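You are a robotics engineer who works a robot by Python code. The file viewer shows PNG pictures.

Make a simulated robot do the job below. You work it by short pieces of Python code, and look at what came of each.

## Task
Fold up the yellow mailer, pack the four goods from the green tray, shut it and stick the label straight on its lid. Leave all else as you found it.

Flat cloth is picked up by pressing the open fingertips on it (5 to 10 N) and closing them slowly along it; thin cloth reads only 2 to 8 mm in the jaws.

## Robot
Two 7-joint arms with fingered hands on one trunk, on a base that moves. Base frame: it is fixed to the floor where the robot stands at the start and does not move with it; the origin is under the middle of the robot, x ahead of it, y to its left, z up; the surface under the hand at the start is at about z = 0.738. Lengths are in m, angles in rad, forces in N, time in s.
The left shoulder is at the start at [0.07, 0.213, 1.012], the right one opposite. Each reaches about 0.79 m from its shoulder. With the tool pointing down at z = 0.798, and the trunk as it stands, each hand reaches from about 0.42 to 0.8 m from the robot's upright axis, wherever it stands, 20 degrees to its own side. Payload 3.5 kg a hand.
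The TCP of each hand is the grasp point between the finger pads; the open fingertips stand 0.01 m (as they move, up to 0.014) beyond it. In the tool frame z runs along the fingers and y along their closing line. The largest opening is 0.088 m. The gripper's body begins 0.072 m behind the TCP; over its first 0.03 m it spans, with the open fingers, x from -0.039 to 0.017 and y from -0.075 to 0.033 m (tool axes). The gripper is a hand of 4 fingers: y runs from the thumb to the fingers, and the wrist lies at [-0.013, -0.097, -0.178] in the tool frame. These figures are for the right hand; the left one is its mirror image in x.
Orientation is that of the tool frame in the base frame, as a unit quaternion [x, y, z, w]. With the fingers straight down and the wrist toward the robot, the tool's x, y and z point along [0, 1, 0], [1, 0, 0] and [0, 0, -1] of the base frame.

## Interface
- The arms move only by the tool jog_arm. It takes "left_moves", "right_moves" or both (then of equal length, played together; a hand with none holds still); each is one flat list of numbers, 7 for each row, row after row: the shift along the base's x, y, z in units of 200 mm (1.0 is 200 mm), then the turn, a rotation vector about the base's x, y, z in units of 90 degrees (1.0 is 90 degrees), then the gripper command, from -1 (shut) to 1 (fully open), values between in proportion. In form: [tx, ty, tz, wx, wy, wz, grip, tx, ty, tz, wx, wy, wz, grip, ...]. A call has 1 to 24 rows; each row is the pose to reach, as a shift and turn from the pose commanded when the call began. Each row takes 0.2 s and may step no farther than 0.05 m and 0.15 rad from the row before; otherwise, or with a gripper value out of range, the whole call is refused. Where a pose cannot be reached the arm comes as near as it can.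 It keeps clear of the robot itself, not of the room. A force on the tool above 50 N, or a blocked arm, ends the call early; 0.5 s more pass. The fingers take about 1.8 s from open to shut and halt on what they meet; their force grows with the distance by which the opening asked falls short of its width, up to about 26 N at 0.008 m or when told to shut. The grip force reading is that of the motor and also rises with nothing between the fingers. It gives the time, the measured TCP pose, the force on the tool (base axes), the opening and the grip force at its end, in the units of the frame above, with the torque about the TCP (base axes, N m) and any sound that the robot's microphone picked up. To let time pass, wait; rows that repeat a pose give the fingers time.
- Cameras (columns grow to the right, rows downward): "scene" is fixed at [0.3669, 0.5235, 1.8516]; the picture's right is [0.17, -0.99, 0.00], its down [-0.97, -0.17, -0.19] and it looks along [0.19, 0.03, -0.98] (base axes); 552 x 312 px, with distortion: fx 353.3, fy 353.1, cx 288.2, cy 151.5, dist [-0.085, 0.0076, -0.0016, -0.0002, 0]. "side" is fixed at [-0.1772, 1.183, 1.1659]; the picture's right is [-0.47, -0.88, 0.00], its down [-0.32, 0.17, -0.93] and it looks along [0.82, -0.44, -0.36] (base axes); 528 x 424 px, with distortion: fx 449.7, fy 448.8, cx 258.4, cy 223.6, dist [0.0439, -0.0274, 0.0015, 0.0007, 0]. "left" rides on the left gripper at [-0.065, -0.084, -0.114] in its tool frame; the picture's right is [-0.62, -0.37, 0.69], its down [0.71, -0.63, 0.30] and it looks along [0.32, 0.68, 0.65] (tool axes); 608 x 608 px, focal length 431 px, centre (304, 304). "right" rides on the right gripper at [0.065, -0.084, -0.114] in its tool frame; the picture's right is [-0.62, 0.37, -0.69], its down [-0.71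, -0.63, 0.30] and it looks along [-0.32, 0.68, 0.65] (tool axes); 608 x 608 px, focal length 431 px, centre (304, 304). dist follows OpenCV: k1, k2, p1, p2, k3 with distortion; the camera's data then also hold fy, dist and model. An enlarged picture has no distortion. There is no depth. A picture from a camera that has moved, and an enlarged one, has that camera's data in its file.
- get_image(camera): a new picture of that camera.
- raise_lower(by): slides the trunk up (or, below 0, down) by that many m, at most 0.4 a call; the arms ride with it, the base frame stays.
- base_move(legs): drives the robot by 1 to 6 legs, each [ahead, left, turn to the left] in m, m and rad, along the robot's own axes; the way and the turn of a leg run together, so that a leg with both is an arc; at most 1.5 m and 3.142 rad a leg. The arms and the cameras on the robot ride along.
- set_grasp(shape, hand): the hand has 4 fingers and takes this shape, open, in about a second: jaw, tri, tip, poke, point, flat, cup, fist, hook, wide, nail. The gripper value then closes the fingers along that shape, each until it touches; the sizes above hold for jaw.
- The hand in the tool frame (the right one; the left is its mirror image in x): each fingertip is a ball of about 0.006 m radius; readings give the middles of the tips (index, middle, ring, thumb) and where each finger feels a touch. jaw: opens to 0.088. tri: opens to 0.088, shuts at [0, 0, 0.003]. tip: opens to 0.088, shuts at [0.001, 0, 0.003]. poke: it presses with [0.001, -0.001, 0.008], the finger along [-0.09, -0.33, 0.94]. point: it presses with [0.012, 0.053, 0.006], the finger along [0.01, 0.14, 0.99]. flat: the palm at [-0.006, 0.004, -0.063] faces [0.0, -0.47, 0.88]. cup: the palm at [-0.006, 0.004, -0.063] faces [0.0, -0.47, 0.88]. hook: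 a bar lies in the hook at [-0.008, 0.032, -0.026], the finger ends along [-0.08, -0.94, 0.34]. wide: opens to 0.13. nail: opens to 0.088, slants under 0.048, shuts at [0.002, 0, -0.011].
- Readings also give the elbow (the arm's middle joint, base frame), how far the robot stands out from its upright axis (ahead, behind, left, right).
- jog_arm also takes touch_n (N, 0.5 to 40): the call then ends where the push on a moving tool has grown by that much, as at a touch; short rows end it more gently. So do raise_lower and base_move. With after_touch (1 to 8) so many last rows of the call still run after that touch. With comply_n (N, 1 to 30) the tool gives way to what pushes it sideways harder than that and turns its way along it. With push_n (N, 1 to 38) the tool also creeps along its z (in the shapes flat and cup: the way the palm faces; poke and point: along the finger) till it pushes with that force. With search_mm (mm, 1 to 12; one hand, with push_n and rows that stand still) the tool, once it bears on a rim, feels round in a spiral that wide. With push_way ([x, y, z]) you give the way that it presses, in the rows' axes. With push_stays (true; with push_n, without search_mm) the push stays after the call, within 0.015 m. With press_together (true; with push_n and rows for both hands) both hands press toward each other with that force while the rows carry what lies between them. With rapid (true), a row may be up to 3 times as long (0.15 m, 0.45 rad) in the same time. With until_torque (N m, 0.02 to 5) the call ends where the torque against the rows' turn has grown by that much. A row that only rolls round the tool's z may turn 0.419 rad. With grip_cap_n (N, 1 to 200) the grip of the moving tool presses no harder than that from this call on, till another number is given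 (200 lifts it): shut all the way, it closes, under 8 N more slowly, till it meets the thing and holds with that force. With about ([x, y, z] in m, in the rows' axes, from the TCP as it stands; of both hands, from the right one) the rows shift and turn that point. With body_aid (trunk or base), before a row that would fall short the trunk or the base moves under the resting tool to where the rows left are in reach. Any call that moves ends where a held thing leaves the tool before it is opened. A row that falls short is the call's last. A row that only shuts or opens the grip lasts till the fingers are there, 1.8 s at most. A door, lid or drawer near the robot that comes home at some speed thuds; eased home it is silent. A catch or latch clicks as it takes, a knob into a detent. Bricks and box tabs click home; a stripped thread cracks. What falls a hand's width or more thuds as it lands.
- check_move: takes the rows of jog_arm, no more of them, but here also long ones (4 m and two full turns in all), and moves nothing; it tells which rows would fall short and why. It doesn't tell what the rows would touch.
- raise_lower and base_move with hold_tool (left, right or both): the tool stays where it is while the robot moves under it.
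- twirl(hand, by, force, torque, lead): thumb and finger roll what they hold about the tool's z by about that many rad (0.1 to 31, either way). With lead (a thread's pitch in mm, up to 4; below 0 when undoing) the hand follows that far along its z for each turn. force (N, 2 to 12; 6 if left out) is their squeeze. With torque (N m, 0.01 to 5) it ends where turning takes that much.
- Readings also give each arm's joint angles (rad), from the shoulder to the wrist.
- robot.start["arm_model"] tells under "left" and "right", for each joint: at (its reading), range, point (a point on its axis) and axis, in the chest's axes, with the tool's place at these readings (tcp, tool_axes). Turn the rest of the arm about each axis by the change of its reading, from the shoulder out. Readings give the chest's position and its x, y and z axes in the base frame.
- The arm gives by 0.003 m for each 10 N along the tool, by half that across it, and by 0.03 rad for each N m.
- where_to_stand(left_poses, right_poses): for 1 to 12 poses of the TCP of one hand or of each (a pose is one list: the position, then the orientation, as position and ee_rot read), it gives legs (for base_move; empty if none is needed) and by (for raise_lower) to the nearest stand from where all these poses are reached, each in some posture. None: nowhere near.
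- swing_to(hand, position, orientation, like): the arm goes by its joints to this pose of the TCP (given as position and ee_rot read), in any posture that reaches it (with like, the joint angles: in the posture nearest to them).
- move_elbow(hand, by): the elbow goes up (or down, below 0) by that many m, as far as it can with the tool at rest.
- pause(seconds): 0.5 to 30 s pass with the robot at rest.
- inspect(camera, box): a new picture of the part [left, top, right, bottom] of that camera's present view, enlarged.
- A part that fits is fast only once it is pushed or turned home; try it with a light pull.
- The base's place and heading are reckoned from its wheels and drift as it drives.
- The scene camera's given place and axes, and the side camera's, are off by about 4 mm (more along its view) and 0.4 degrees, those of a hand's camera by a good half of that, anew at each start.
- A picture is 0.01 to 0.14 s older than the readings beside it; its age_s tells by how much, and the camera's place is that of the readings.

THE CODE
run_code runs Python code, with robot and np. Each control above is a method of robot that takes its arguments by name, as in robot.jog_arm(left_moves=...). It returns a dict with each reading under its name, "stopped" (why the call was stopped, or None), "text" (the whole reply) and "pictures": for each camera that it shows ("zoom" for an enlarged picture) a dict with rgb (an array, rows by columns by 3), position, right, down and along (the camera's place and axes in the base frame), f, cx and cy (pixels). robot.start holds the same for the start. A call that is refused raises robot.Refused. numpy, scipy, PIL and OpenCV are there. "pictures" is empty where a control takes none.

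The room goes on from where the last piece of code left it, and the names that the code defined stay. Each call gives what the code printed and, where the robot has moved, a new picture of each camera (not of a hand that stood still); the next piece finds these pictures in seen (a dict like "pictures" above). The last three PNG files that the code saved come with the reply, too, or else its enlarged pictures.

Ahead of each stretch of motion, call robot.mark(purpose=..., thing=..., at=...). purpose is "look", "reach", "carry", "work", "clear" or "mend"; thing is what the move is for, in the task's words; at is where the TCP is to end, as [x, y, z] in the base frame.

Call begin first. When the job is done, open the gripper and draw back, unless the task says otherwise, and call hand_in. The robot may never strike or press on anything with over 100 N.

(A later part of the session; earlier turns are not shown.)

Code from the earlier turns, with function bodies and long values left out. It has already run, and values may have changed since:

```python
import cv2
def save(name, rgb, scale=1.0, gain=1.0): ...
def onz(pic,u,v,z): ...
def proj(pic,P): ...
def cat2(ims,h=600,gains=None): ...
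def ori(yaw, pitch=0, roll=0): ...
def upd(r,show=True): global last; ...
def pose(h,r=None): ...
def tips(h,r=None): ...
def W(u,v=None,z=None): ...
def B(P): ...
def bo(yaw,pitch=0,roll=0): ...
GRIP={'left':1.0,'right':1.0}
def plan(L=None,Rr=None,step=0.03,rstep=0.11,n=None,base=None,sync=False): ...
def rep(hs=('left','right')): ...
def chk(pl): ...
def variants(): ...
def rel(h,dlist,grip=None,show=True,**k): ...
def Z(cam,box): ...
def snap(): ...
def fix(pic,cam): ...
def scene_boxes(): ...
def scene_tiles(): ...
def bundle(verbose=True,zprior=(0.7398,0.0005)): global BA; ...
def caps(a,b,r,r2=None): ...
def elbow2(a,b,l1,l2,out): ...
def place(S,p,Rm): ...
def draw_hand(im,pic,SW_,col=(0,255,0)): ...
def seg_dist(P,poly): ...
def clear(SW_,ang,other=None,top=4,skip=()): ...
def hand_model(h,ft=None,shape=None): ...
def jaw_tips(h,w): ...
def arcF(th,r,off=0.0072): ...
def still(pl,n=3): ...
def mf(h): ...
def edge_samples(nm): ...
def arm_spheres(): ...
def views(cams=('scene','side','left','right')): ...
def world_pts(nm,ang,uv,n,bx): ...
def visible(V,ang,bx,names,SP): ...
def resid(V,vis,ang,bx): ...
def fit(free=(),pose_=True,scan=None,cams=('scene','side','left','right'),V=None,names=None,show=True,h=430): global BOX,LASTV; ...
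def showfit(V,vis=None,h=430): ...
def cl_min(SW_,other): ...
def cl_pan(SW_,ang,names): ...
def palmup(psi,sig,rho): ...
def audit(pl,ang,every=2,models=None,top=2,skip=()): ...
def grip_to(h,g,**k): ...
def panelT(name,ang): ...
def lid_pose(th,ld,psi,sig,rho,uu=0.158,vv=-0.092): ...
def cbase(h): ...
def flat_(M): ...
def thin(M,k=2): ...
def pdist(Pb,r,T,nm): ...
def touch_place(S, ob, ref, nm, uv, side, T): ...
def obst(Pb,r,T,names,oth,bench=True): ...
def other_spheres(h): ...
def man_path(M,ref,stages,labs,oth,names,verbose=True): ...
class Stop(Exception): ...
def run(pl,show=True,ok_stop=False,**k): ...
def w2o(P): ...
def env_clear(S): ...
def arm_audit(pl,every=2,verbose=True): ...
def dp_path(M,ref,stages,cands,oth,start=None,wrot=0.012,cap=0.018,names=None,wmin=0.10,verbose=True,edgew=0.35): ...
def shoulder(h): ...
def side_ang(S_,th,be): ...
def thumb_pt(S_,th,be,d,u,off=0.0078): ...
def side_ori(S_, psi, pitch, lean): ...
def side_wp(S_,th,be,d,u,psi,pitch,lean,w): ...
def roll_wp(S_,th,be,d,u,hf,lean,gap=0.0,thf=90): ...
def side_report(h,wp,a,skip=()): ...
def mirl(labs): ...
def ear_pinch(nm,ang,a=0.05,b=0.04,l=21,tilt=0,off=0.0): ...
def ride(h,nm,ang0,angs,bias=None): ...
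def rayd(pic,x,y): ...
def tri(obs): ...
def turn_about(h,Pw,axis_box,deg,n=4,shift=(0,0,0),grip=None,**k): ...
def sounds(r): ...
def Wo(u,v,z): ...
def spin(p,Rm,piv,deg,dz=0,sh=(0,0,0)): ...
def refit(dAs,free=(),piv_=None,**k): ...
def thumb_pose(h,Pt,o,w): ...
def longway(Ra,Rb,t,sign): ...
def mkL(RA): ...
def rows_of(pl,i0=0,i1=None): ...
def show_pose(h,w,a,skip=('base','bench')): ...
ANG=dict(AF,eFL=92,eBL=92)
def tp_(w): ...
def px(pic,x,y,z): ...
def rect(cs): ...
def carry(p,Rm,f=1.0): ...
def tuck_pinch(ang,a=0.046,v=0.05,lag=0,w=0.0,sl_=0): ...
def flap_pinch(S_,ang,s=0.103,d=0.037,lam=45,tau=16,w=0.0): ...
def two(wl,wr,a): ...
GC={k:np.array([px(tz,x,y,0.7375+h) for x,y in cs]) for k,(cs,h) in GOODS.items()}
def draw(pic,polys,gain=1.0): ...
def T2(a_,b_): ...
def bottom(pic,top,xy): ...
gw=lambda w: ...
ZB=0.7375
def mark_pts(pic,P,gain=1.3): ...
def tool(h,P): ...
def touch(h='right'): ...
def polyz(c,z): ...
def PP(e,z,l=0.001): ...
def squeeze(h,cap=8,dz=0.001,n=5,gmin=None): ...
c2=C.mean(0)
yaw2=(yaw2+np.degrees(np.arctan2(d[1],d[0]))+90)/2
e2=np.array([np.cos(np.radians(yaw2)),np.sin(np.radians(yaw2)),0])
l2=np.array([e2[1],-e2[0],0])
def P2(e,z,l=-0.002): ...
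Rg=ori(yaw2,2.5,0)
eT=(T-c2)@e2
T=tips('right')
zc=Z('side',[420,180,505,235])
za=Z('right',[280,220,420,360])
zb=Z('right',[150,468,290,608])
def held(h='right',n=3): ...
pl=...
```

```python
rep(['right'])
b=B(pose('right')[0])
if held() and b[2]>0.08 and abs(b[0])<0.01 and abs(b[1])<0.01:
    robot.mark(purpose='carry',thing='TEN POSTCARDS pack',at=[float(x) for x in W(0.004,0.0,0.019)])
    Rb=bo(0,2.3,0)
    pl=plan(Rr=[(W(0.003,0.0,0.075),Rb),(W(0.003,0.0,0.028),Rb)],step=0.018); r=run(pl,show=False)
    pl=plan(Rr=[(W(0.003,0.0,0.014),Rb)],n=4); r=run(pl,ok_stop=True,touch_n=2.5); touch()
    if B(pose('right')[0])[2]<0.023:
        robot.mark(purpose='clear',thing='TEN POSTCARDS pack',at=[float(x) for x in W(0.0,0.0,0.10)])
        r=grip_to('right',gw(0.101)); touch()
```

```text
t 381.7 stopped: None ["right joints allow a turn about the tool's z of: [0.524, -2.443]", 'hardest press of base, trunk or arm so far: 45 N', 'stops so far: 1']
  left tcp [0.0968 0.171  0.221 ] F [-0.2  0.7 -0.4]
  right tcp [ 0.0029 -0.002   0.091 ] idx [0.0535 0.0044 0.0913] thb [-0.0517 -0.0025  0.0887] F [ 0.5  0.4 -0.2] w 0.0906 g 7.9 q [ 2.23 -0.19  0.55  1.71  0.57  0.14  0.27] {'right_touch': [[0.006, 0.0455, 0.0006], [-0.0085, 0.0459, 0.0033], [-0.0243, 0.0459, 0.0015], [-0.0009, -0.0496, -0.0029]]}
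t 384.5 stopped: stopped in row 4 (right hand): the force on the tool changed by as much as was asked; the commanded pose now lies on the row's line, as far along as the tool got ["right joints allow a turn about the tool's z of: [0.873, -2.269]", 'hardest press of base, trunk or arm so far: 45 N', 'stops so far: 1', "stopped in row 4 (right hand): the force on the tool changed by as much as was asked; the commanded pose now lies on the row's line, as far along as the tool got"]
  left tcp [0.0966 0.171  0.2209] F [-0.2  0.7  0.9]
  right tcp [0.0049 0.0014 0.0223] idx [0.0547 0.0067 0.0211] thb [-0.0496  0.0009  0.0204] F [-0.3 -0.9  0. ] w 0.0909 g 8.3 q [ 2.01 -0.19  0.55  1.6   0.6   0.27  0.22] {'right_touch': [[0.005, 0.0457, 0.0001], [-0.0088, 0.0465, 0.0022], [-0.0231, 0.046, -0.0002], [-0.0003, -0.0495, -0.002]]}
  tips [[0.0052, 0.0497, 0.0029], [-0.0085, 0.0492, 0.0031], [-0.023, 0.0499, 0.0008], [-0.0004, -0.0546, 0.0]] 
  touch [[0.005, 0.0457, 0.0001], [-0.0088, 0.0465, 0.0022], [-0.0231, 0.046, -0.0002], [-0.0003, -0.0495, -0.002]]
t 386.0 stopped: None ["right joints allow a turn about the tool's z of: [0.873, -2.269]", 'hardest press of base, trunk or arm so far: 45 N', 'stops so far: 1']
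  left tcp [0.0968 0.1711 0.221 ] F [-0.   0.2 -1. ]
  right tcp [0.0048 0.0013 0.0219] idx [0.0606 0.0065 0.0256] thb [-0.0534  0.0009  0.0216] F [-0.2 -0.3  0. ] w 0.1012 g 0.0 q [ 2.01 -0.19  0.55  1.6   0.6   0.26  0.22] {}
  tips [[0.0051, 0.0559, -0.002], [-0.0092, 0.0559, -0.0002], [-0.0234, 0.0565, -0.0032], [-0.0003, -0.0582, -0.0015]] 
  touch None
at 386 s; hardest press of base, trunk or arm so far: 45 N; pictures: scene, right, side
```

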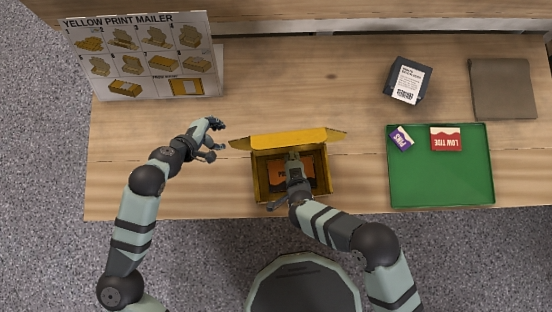

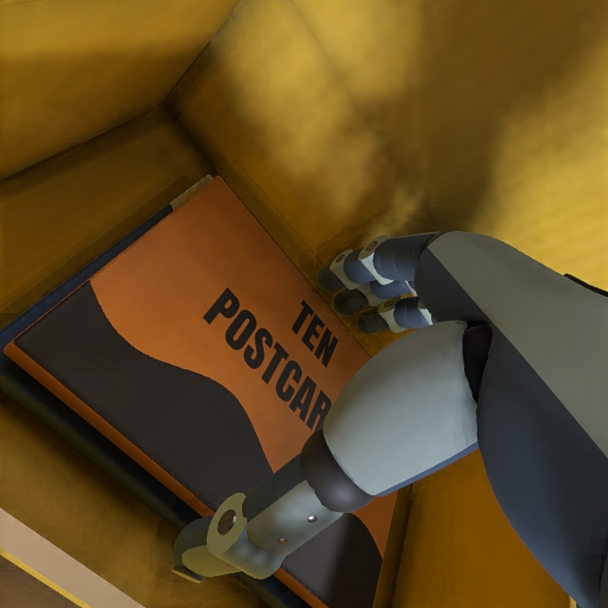

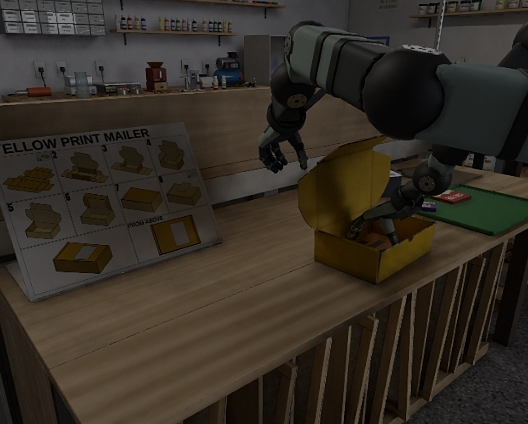

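```python
zp2=Z('scene',[382,116,468,164]); zq=Z('side',[405,180,490,220])
save('a.png',cv2.resize(np.clip(zp2['rgb']*1.3,0,255).astype(np.uint8),None,fx=3,fy=3,interpolation=cv2.INTER_CUBIC))
save('b.png',cv2.resize(np.clip(zq['rgb']*2.6,0,255).astype(np.uint8),None,fx=2.5,fy=2.5,interpolation=cv2.INTER_CUBIC))
print(zp2['rgb'].shape,zq['rgb'].shape)
for k in ('low','pins'): print(k,(proj(zp2,GC[k])*3).round(0).tolist(),(proj(zq,GC[k])*2.5).round(0).tolist())
```

```text
(315, 552, 3) (425, 528, 3)
low [[912.0, 233.0], [1490.0, 236.0], [1525.0, 665.0], [938.0, 665.0]] [[390.0, 446.0], [681.0, 354.0], [1042.0, 445.0], [756.0, 546.0]]
pins [[346.0, 207.0], [610.0, 521.0], [396.0, 685.0], [128.0, 371.0]] [[61.0, 538.0], [463.0, 570.0], [486.0, 654.0], [70.0, 621.0]]
at 386 s; hardest press of base, trunk or arm so far: 45 N; pictures: a.png, b.png
```

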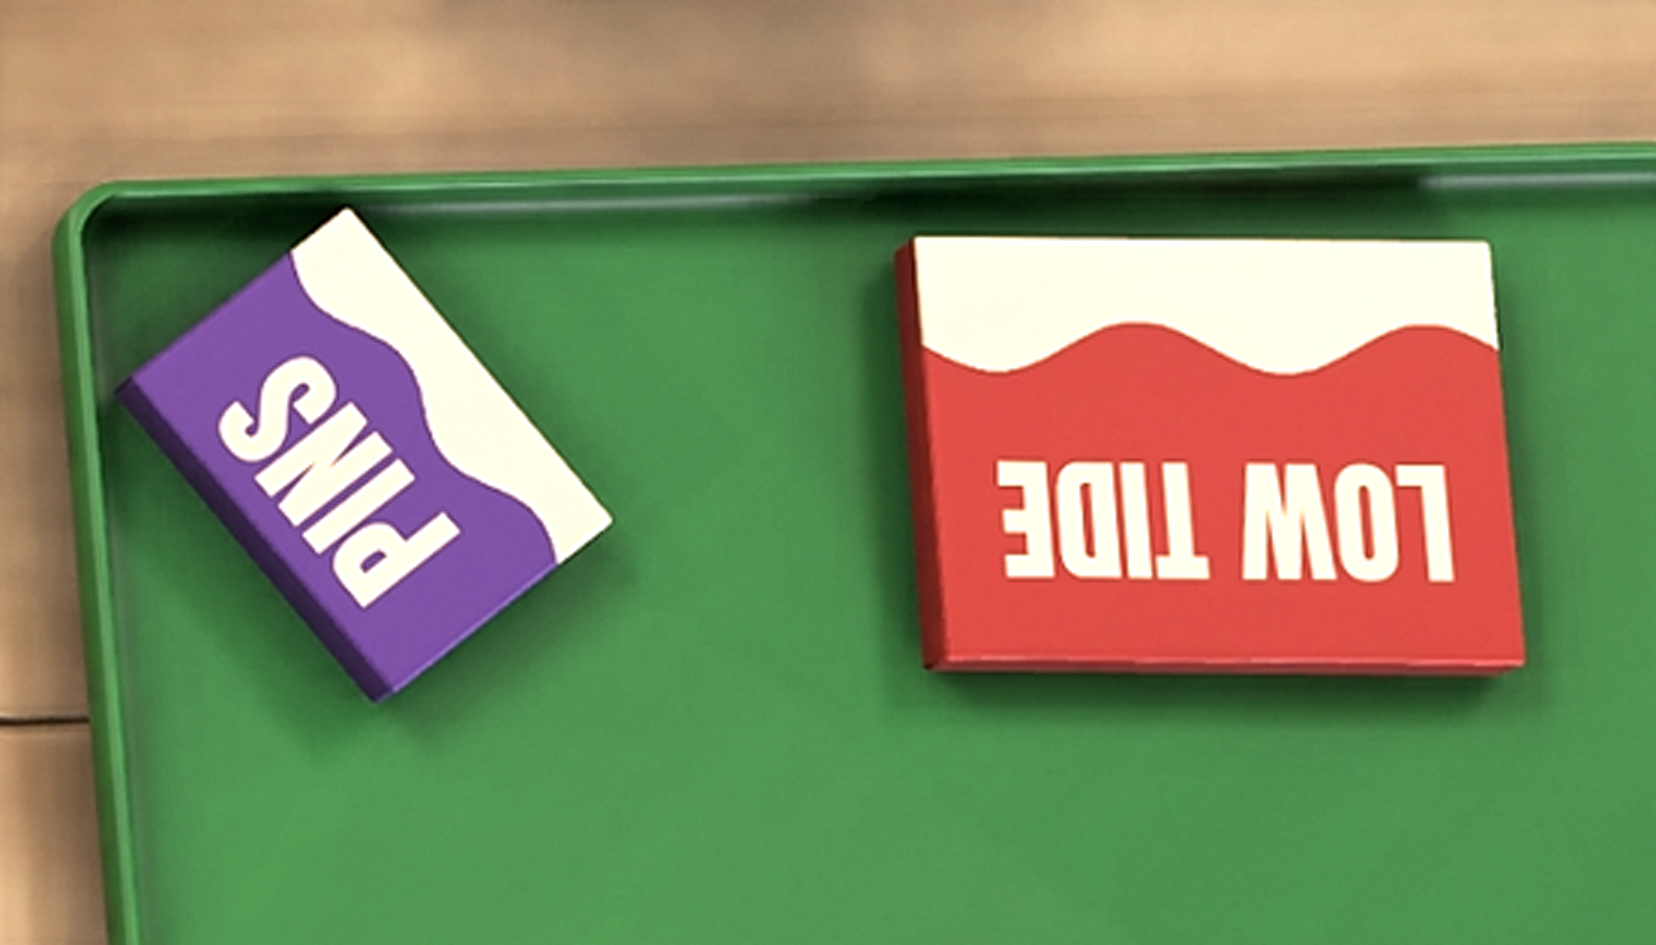

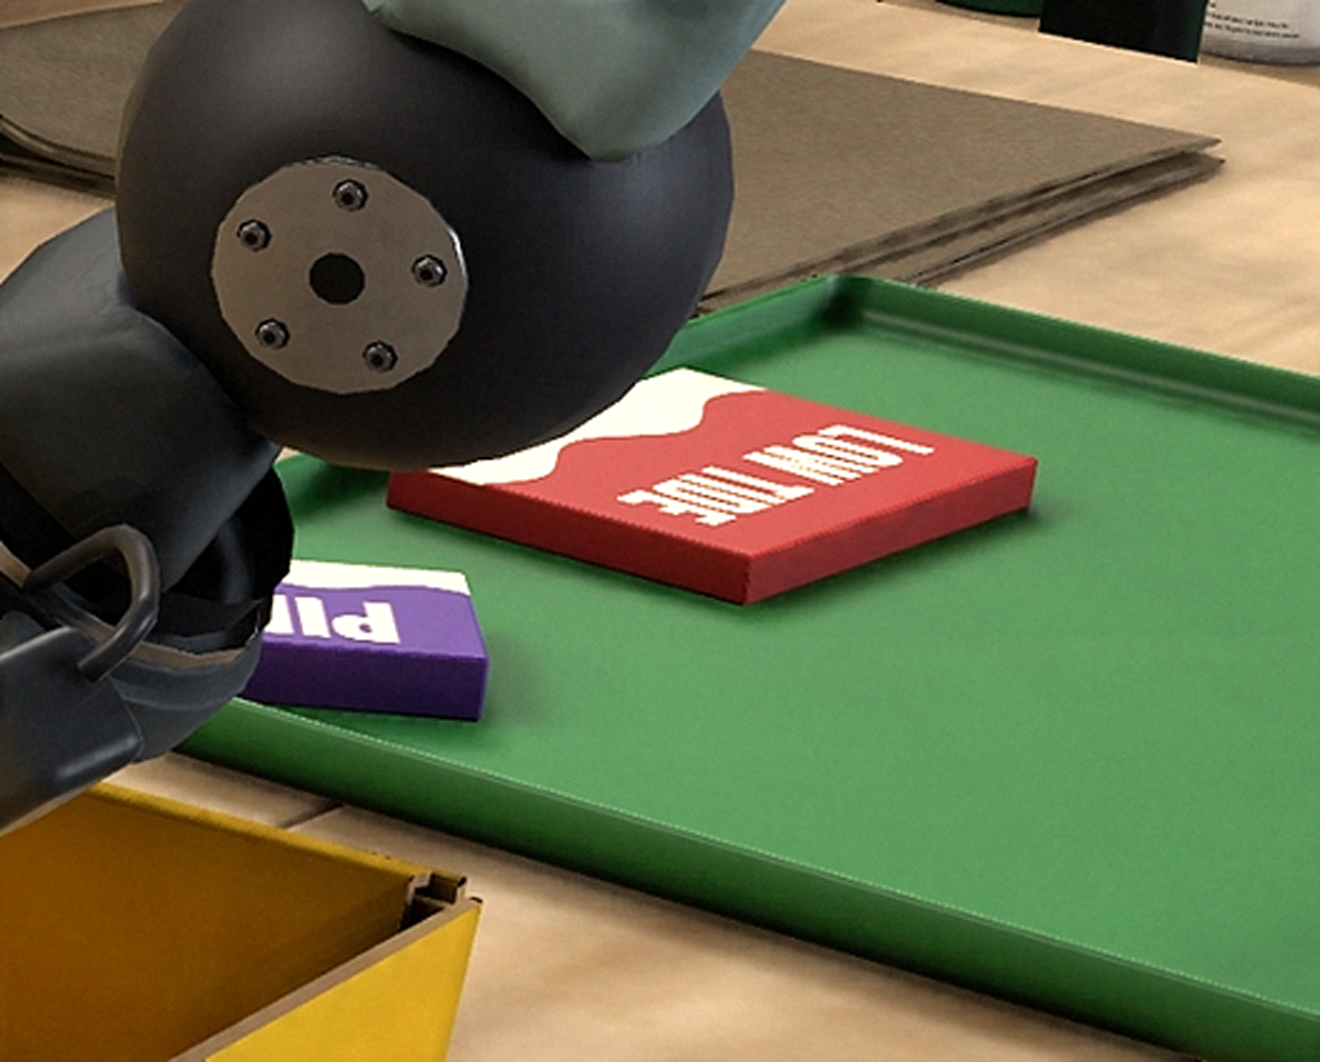

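```python
def axes(deg):
    e=np.array([np.cos(np.radians(deg)),np.sin(np.radians(deg)),0]); return e,np.array([-e[1],e[0],0])
for nm,a,b_ in (('low',(750,553),(745,603)),('pins',(487,657),(478,719))):
    Pb=onz(zq,b_[0]/2.5,b_[1]/2.5,ZB+0.0037); zs_=np.linspace(0,0.03,301); print(nm,'thickness',zs_[np.argmin([abs(proj(zq,Pb+[0,0,z])[0,1]*2.5-a[1]) for z in zs_])])
C=np.array([onz(zp2,x/3,y/3,ZB+0.0145) for x,y in ((914,236),(1490,240),(1526,662),(940,660))]); GC['low']=C; cL=C.mean(0)
d=(C[0]-C[3])+(C[1]-C[2]); y1=np.degrees(np.arctan2(d[1],d[0])); d=(C[0]-C[1])+(C[3]-C[2]); yawL=(y1+np.degrees(np.arctan2(d[1],d[0]))-90)/2
eL,xL=axes(yawL); print(cL,yawL,((C-cL)@eL).round(4),((C-cL)@xL).round(4),'rim',((onz(zp2,1200/3,168/3,ZB+0.016)-cL)@eL).round(4))
def PL(e,z,x=0.001): return np.r_[cL[:2],ZB+z]+eL*e+xL*x
Rg=ori(yawL,0.7,0); Rb=pose('right')[1]; gL=gw(0.084)
wp=[(W(0.003,0,0.040),Rb,GRIP['right']),(W(-0.002,0,0.090),Rb,gw(0.095)),(W(-0.012,-0.05,0.106),Rb,gL),(W(-0.012,-0.17,0.106),ori(15,1,0)),(PL(-0.02,0.085,0.09),Rg),(PL(-0.005,0.052,0.008),Rg),(PL(-0.004,0.036),Rg)]
pl=plan(Rr=wp,step=0.033,rstep=0.12); c=chk(pl); print(c); audit(pl,ANG,every=3); arm_audit(pl)
if 'every row' in c:
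    robot.mark(purpose='reach',thing='LOW TIDE pack',at=[float(x) for x in PL(-0.008,0.014)])
    r=run(pl); pR=robot.get_image(camera='right')['pictures']['right']
    T=tips('right'); print('e',((T-cL)@eL).round(4),'x',((T-cL)@xL).round(4),'z',(T[:,2]-ZB).round(4))
    save('a.png',draw(pR,[GC['low']],1.2),scale=1.6)
```

```text
low thickness 0.0098
pins thickness 0.011699999999999999
[0.7067 0.0647 0.752 ] 10.108147732293332 [ 0.0373  0.0377 -0.0371 -0.0379] [ 0.0498 -0.0502 -0.05    0.0504] rim 0.0497
N=19 every row is in reach
0 r: middle/lid 9 middle/back 9
3 r: middle/lid 26 index/lid 26
6 r: index/dR 12 middle/dR 12
9 r: index/dR 75 palm/dR 81
12 r: thumb/bench 87 middle/bench 87
15 r: thumb/bench 76 middle/bench 76
18 r: thumb/bench 31 middle/bench 31
right arm clearance 149 mm ('tray', 18) lowest wrist 0.213
t 390.9 stopped: None ["right joints allow a turn about the tool's z of: [1.396, -0.524]", 'hardest press of base, trunk or arm so far: 45 N', 'stops so far: 1']
  left tcp [0.0967 0.1696 0.2217] F [ 0.5 -0.3  0. ]
  right tcp [ 0.0463 -0.5101  0.0359] idx [ 0.0935 -0.5121  0.0335] thb [-0.0017 -0.5039  0.0328] F [-1.   0.5  0.3] w 0.0807 g 0.1 q [ 1.96  0.78  0.05  1.06 -0.09 -0.25 -0.62] {}
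e [ 0.0416  0.0432  0.0425 -0.0538] x [ 0.0065 -0.007  -0.0216  0.0013] z [0.0335 0.0339 0.0363 0.0328]
at 391 s; hardest press of base, trunk or arm so far: 45 N; pictures: scene, right, side, a.png
```

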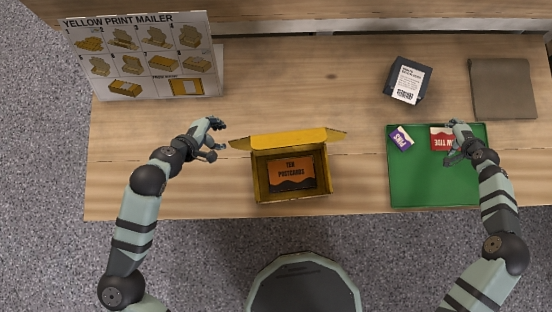

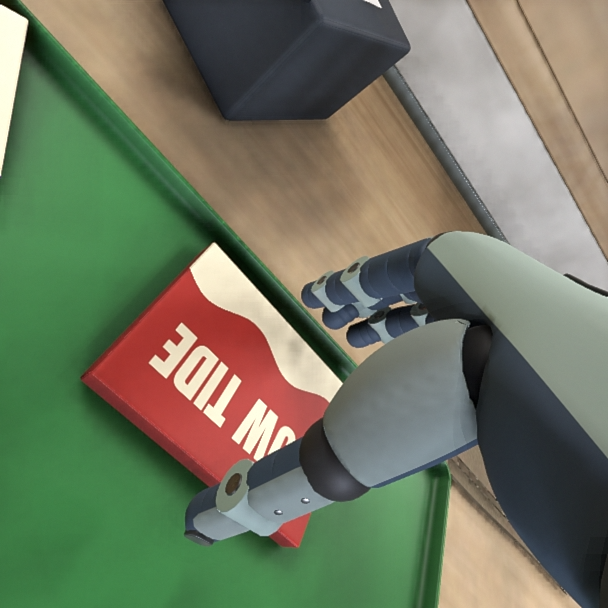

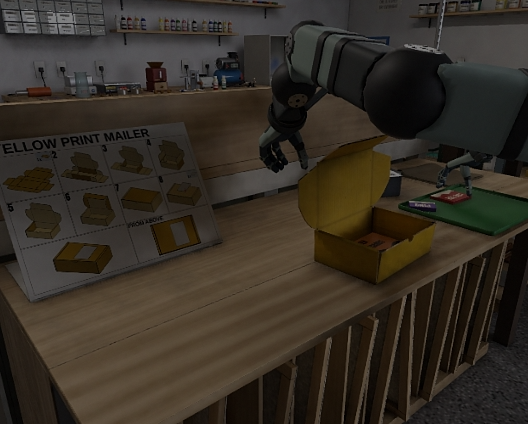

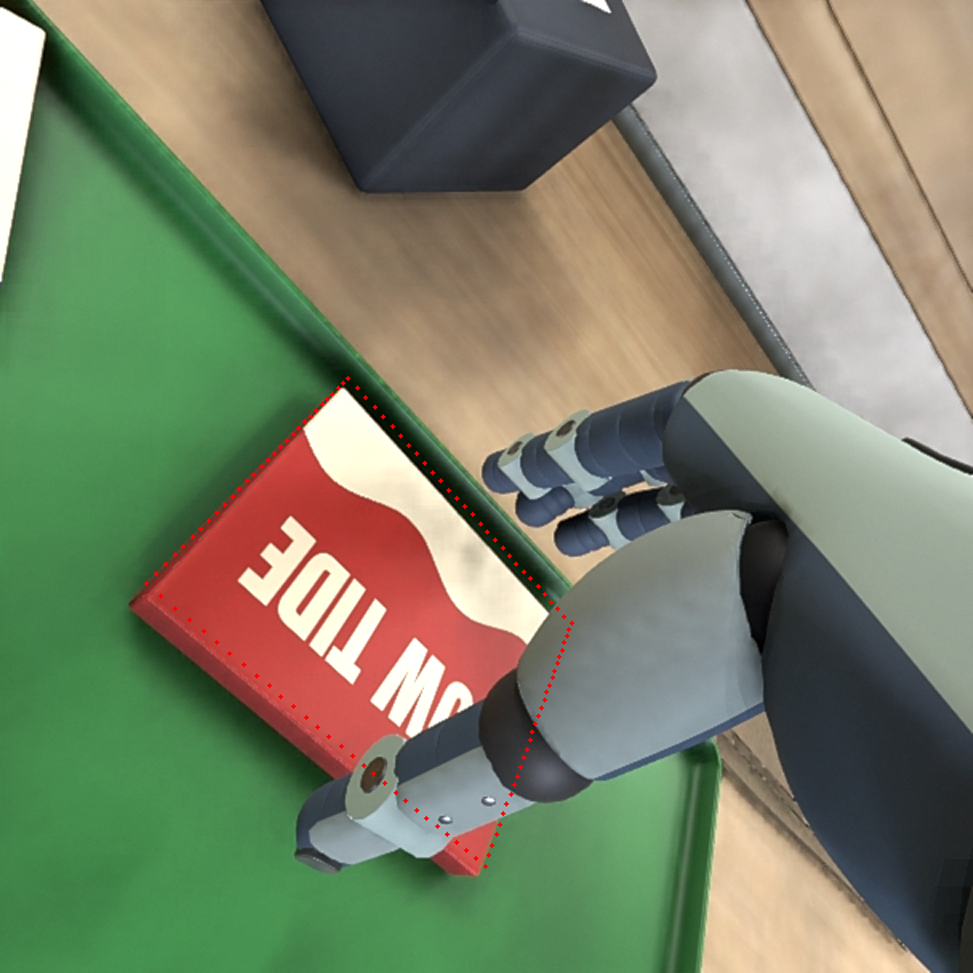

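```python
Pc=np.array([onz(pR,x/1.6,y/1.6,ZB+0.0135) for x,y in ((343,387),(141,595),(478,875),(548,609))]); print(((Pc-cL)@eL).round(4),((Pc-cL)@xL).round(4))
print('rim outer',[((onz(pR,x/1.6,y/1.6,ZB+0.015)-cL)@eL).round(4) for x,y in ((390,385),(480,481),(570,582))])
eb=float(((Pc[0]-cL)@eL+(Pc[3]-cL)@eL)/2); xc=float(((Pc[1]-cL)@xL+(Pc[2]-cL)@xL)/2)
T=tips('right'); p0=pose('right')[0]; off=((T[:3]-p0)@eL).mean(); e1=eb+0.0055-off; print(eb,xc,off,e1)
xg=xc+0.003
pl=plan(Rr=[(PL(e1,0.026,xg),Rg)],n=1); r=run(pl,show=False)
pl=plan(Rr=[(PL(e1,0.0205,xg),Rg),(PL(e1-0.002,0.016,xg),Rg),(PL(e1-0.005,0.0132,xg),Rg)],n=4)
r=run(pl,ok_stop=True,touch_n=3.5); T=tips('right'); print('e',((T-cL)@eL).round(4),'z',(T[:,2]-ZB).round(4))
if (T[:,2]-ZB).min()<0.0125:
    ok=squeeze('right',8,0.0,n=6); T=tips('right'); print('e',((T-cL)@eL).round(4),'z',(T[:,2]-ZB).round(4))
```

```text
[ 0.0348 -0.0397 -0.0393  0.0354] [ 0.0488  0.0495 -0.05   -0.0408]
rim outer [np.float64(0.0471), np.float64(0.0488), np.float64(0.0492)]
0.035114567560962956 -0.00024406228834077462 0.04777931102679601 -0.007164743465833054
t 392.9 stopped: None ["right joints allow a turn about the tool's z of: [1.396, -0.524]", 'hardest press of base, trunk or arm so far: 45 N', 'stops so far: 1']
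  left tcp [0.0963 0.1699 0.222 ] F [ 0.1 -0.   0.1]
  right tcp [ 0.0404 -0.5065  0.0136] idx [ 0.0875 -0.5084  0.0111] thb [-0.0077 -0.5005  0.0106] F [-0.1 -0.5  2.2] w 0.0807 g 0.0 q [ 1.89  0.78  0.06  1.06 -0.11 -0.21 -0.62] {'right_touch': [None, [-0.0078, 0.0497, 0.0087], None, [0.0003, -0.0494, 0.0081]]}
e [ 0.0352  0.0368  0.0361 -0.0602] z [0.0111 0.0114 0.0139 0.0106]
t 394.5 stopped: None ["right joints allow a turn about the tool's z of: [1.396, -0.524]", 'hardest press of base, trunk or arm so far: 45 N', 'stops so far: 1']
  left tcp [0.0965 0.1699 0.2217] F [-0.2  0.4 -0.1]
  right tcp [ 0.0402 -0.5064  0.0129] idx [ 0.0828 -0.5073  0.0085] thb [-0.0033 -0.5008  0.0088] F [-0.3  1.   3.3] w 0.0764 g 8.2 q [ 1.89  0.78  0.06  1.05 -0.11 -0.22 -0.62] {'right_touch': [[0.0053, 0.036, 0.0013], [-0.0103, 0.0376, 0.0059], [-0.0233, 0.0359, 0.0002], [0.0007, -0.0394, 0.0005]]}
  tips [[0.0049, 0.0423, 0.005], [-0.0079, 0.0393, 0.0028], [-0.0229, 0.0411, 0.0008], [-0.0004, -0.0439, 0.0035]] 
  touch [[0.0053, 0.036, 0.0013], [-0.0103, 0.0376, 0.0059], [-0.0233, 0.0359, 0.0002], [0.0007, -0.0394, 0.0005]]
e [ 0.0304  0.0274  0.0292 -0.0558] z [0.0085 0.0107 0.0127 0.0088]
at 395 s; hardest press of base, trunk or arm so far: 45 N; pictures: scene, right, side
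```

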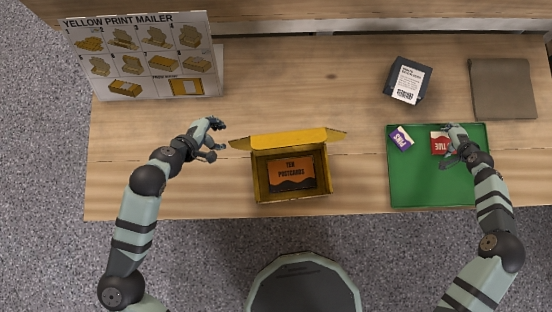

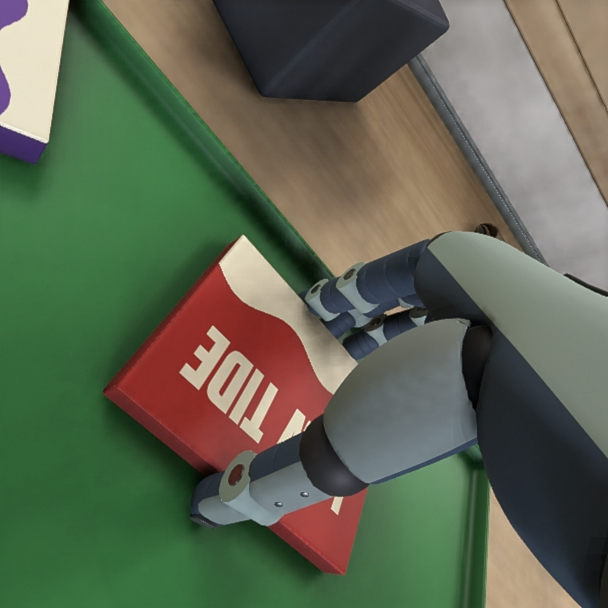

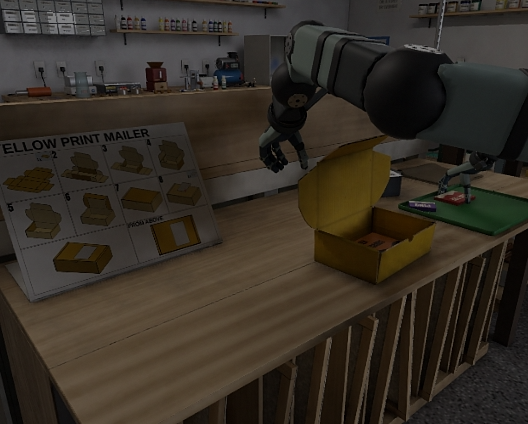

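```python
robot.mark(purpose='carry',thing='LOW TIDE pack',at=[float(x) for x in W(0.004,-0.032,0.033)])
p0,R0c=pose('right'); b0=B(p0); Rb=bo(0,0.7,0)
pl=plan(Rr=[(p0+[0,0,0.006],R0c),(p0+[-0.002,0,0.022],R0c)],n=3); r=run(pl,show=False); touch()
if held():
    wp=[(W(b0[0]-0.008,b0[1]+0.025,0.062),R0c),(W(0.015,-0.40,0.090),ori(13,0.7,0)),(W(-0.008,-0.26,0.102),Rb),(W(-0.012,-0.13,0.102),Rb),(W(-0.004,-0.06,0.102),Rb),(W(0.002,-0.036,0.092),Rb),(W(0.003,-0.032,0.07),Rb),(W(0.003,-0.032,0.043),Rb)]
    pl=plan(Rr=wp,step=0.025,rstep=0.11); c=chk(pl); print(c)
    if 'every row' in c:
        r=run(pl,show=False); touch()
        pl=plan(Rr=[(W(0.003,-0.032,0.027),Rb)],n=4); r=run(pl,ok_stop=True,touch_n=2.5); touch()
        if B(pose('right')[0])[2]<0.037:
            robot.mark(purpose='clear',thing='LOW TIDE pack',at=[float(x) for x in W(0.0,-0.04,0.10)])
            r=grip_to('right',gw(0.086)); touch()
```

```text
tips [[0.005, 0.0411, 0.0052], [-0.0079, 0.0393, 0.0028], [-0.0228, 0.0396, 0.0003], [0.0003, -0.0457, 0.0028]] 
  touch [[0.0042, 0.035, -0.0002], [-0.0093, 0.0341, 0.0034], [-0.0227, 0.0362, -0.0001], [0.0003, -0.04, -0.0023]]
N=22 every row is in reach
  tips [[0.0051, 0.0424, 0.0042], [-0.0079, 0.0393, 0.0028], [-0.0229, 0.0409, 0.0], [-0.0003, -0.0437, 0.0029]] 
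  touch [[0.0054, 0.0359, 0.0005], [-0.0093, 0.0363, 0.0034], [-0.0234, 0.0371, 0.0003], [0.0004, -0.0391, -0.0007]]
t 402.4 stopped: stopped in row 4 (right hand): the force on the tool changed by as much as was asked; the commanded pose now lies on the row's line, as far along as the tool got ["right joints allow a turn about the tool's z of: [1.047, -2.443]", 'hardest press of base, trunk or arm so far: 45 N', 'stops so far: 1', "stopped in row 4 (right hand): the force on the tool changed by as much as was asked; the commanded pose now lies on the row's line, as far along as the tool got"]
  left tcp [0.0972 0.17   0.2215] F [ 0.  -0.9 -0.6]
  right tcp [ 0.0041 -0.0303  0.0316] idx [ 0.0454 -0.0247  0.0265] thb [-0.0395 -0.0306  0.0281] F [-0.2  0.5  0.3] w 0.0751 g 7.6 q [ 2.07 -0.12  0.5   1.68  0.53  0.26  0.18] {'right_touch': [[0.0045, 0.0365, 0.0011], [-0.0087, 0.0358, 0.0024], [-0.0231, 0.0357, -0.0005], [0.0004, -0.0405, -0.0002]]}
  tips [[0.0056, 0.0412, 0.0056], [-0.0079, 0.0393, 0.0028], [-0.023, 0.04, 0.0001], [-0.0003, -0.0437, 0.0029]] 
  touch [[0.0045, 0.0365, 0.0011], [-0.0087, 0.0358, 0.0024], [-0.0231, 0.0357, -0.0005], [0.0004, -0.0405, -0.0002]]
t 403.9 stopped: None ["right joints allow a turn about the tool's z of: [1.047, -2.443]", 'hardest press of base, trunk or arm so far: 45 N', 'stops so far: 1']
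  left tcp [0.0973 0.1702 0.2218] F [ 0.1 -0.7 -0.2]
  right tcp [ 0.0042 -0.0306  0.0317] idx [ 0.0509 -0.025   0.0288] thb [-0.046  -0.0303  0.0299] F [-0.4  0.6  0.1] w 0.0814 g 0.0 q [ 2.07 -0.12  0.5   1.68  0.53  0.26  0.18] {}
  tips [[0.0056, 0.0467, 0.0035], [-0.0091, 0.0487, 0.003], [-0.0227, 0.049, 0.0002], [0.0002, -0.0502, 0.0012]] 
  touch None
at 404 s; hardest press of base, trunk or arm so far: 45 N; pictures: scene, right, side
```

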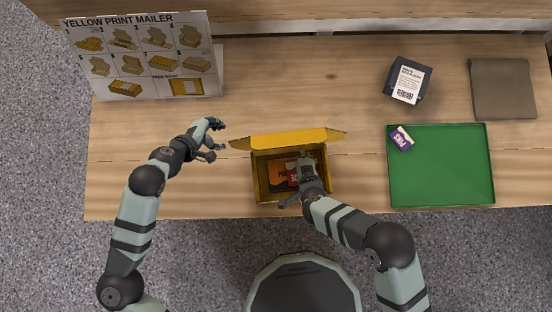

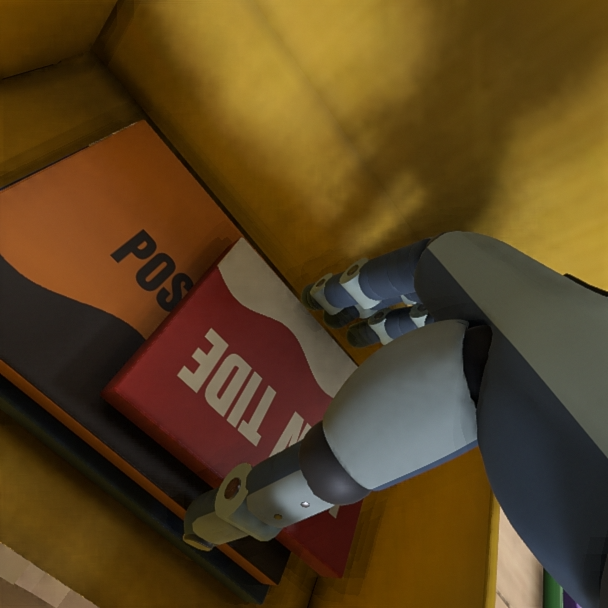

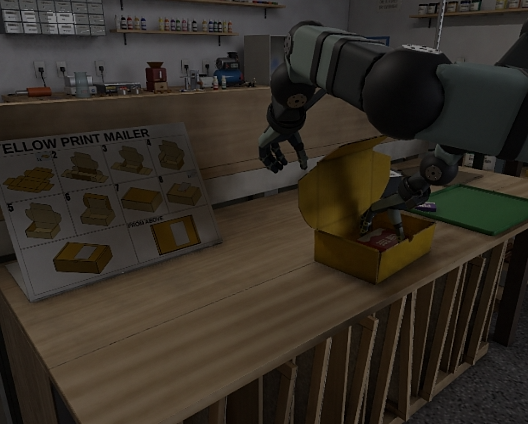

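```python
p0s=robot.start['pictures']['scene']; pS=robot.get_image(camera='scene')['pictures']['scene']
def crop(im,b,s): return cv2.resize(im[b[1]:b[3],b[0]:b[2]],None,fx=s,fy=s,interpolation=cv2.INTER_CUBIC)
b_=(375,100,525,220)
save('a.png',np.hstack([crop(p0s['rgb'],b_,6),crop(pS['rgb'],b_,6)]),gain=1.2)
def green_rect(im):
    a=im.astype(float); m=((a[...,1]>a[...,0]*1.15)&(a[...,1]>a[...,2]*1.15)).astype(np.uint8); m[:115]=0; m[215:]=0; m[:,:378]=0; m[:,515:]=0
    return np.argwhere(m)[:,::-1].astype(np.float32)
for im in (p0s['rgb'],pS['rgb']):
    pts=green_rect(im); P=np.array([onz(pS,x,y,ZB+0.012)[:2] for x,y in cv2.convexHull(pts)[:,0]],np.float32)
    print(cv2.minAreaRect(P*1000))
```

```text
((624.14013671875, 57.09275817871094), (268.07110595703125, 322.8995666503906), 10.060028076171875)
((622.6006469726562, 85.19485473632812), (266.2909851074219, 325.35821533203125), 11.077142715454102)
at 404 s; hardest press of base, trunk or arm so far: 45 N; pictures: a.png
```

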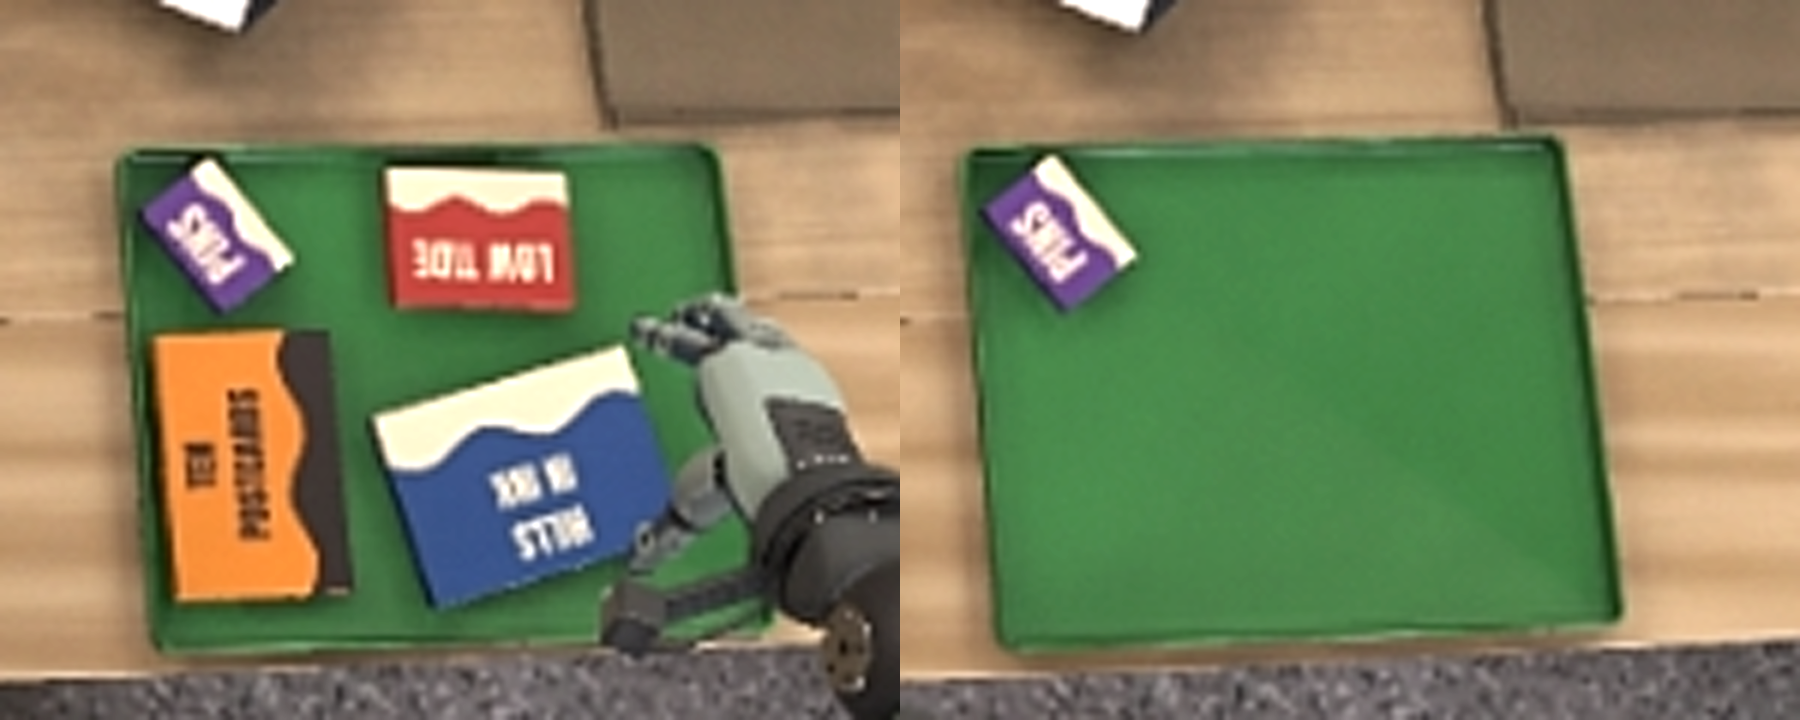

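```python
er,xr=axes(12.0); mid=np.array([0.587,0.2403,ZB]); Rg=ori(25,0.5,5); Rb=pose('right')[1]; g0=GRIP['right']
ft=np.array(last['right_fingertips']); cm=Rg@((ft[2]+ft[3])/2); cm[2]=0
def PT(gap,z): return mid+xr*(0.0065+gap)-cm+[0,0,z]
dT=np.array([0.0015,-0.029,0])
print('tip z',(0.013+(ft@Rg.T)[:,2]).round(4),'gap',((PT(0.006,0)+ft@Rg.T-mid)@xr).round(4))
wp=[(W(0.003,-0.031,0.05),Rb,g0),(W(-0.002,-0.034,0.092),Rb),(W(-0.010,-0.08,0.104),Rb),(W(-0.012,-0.19,0.098),ori(22,0.5,2)),(PT(0.014,0.055),Rg),(PT(0.007,0.028),Rg),(PT(0.006,0.0135),Rg)]
pl=plan(Rr=wp,step=0.027,rstep=0.12); c=chk(pl); print(c); audit(pl,ANG,every=2); arm_audit(pl)
```

```text
tip z [0.0104 0.0096 0.0112 0.0114] gap [0.0397 0.0258 0.0125 0.0125]
N=14 every row is in reach
0 r: middle/lid 14 middle/back 14
2 r: middle/lid 23 ring/lid 23
4 r: ring/dR 22 middle/rR 23
6 r: middle/dR 16 ring/dR 19
8 r: index/dR 34 middle/dR 45
10 r: middle/bench 61 index/bench 62
12 r: middle/bench 29 index/bench 30
13 r: middle/bench 4 index/bench 5
right arm clearance 125 mm ('tray', 13) lowest wrist 0.189
at 404 s; hardest press of base, trunk or arm so far: 45 N; pictures: scene, side
```

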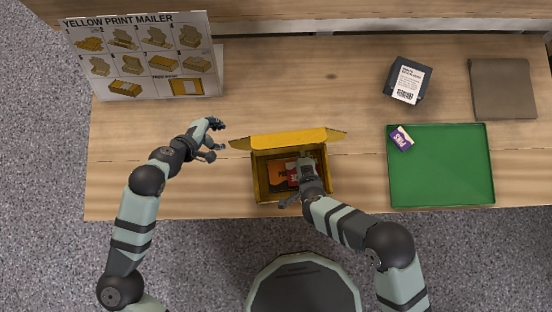

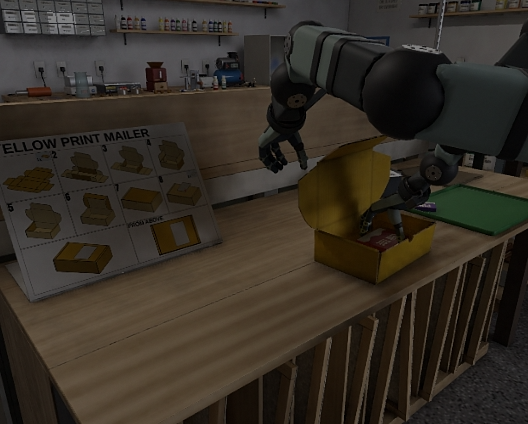

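```python
robot.mark(purpose='mend',thing='green tray',at=[float(x) for x in PT(0,0.0135)+dT])
r=run(pl,show=False); print((tips('right')[:,2]-ZB).round(4),((tips('right')-mid)@xr).round(4))
pl=plan(Rr=[(PT(0.0,0.0135),Rg),(PT(0.0,0.0135)+dT,Rg)],n=5); r=run(pl,ok_stop=True,touch_n=8); touch()
if not r['stopped']:
    cN=GC['pins'].mean(0)+dT; yawN=-42.5; eN,xN=axes(yawN)
    def PN(e,z,x=0.003): return np.r_[cN[:2],ZB+z]+eN*e+xN*x
    RN=ori(yawN,0.5,0); p0=pose('right')[0]
    wp=[(p0+xr*0.003+[0,0,0.028],Rg,g0),((p0+PN(0,0.014))/2+[0,0,0.04],ori(-12,0.5,2),gw(0.068)),(PN(0,0.042),RN,gw(0.064))]
    pl=plan(Rr=wp,step=0.027,rstep=0.13); c=chk(pl); print(c); arm_audit(pl)
    if 'every row' in c:
        robot.mark(purpose='reach',thing='PINS box',at=[float(x) for x in PN(0,0.014)])
        r=run(pl); touch(); pR=robot.get_image(camera='right')['pictures']['right']
        T=tips('right'); print('e',((T-cN)@eN).round(4),'x',((T-cN)@xN).round(4),'z',(T[:,2]-ZB).round(4))
        save('a.png',draw(pR,[GC['pins']+dT],1.2),scale=1.6)
```

```text
[0.0112 0.0104 0.0121 0.012 ] [0.0373 0.0234 0.01   0.0102]
t 409.6 stopped: None ["right joints allow a turn about the tool's z of: [2.269, -1.92]", 'hardest press of base, trunk or arm so far: 45 N', 'stops so far: 1']
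  left tcp [0.0969 0.1694 0.2211] F [ 0.3  0.3 -0.3]
  right tcp [-0.0149 -0.3161  0.013 ] idx [ 0.0322 -0.3058  0.0115] thb [-0.0635 -0.322   0.0112] F [ 1.1  0.9 -0.5] w 0.081 g 0.0 q [ 2.14  0.68  0.03  1.73 -0.13  0.12 -0.74] {'right_touch': [None, None, [-0.0279, 0.0488, -0.0034], None]}
  tips [[0.0045, 0.0479, 0.0025], [-0.0091, 0.0487, 0.003], [-0.0232, 0.05, 0.0003], [-0.0002, -0.049, 0.0012]] 
  touch [None, None, [-0.0279, 0.0488, -0.0034], None]
N=11 every row is in reach
right arm clearance 149 mm ('tray', 0) lowest wrist 0.213
t 412.4 stopped: None ["right joints allow a turn about the tool's z of: [0.524, -1.92]", 'hardest press of base, trunk or arm so far: 45 N', 'stops so far: 1']
  left tcp [0.0967 0.1699 0.2213] F [0.4 0.2 0.1]
  right tcp [ 0.0682 -0.3961  0.0418] idx [ 0.0911 -0.4269  0.038 ] thb [ 0.0488 -0.3617  0.0383] F [0.9 0.  0.1] w 0.066 g 0.1 q [ 1.91  0.31  0.26  1.13  0.78 -0.13  0.39] {}
  tips [[0.0048, 0.038, 0.004], [-0.0089, 0.0382, 0.0029], [-0.0227, 0.0386, 0.0005], [0.0, -0.0396, 0.0032]] 
  touch None
e [ 0.0415  0.0417  0.0421 -0.0361] x [ 0.009  -0.0047 -0.0185  0.0041] z [0.038  0.0393 0.0418 0.0383]
at 412 s; hardest press of base, trunk or arm so far: 45 N; pictures: scene, right, side, a.png
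```

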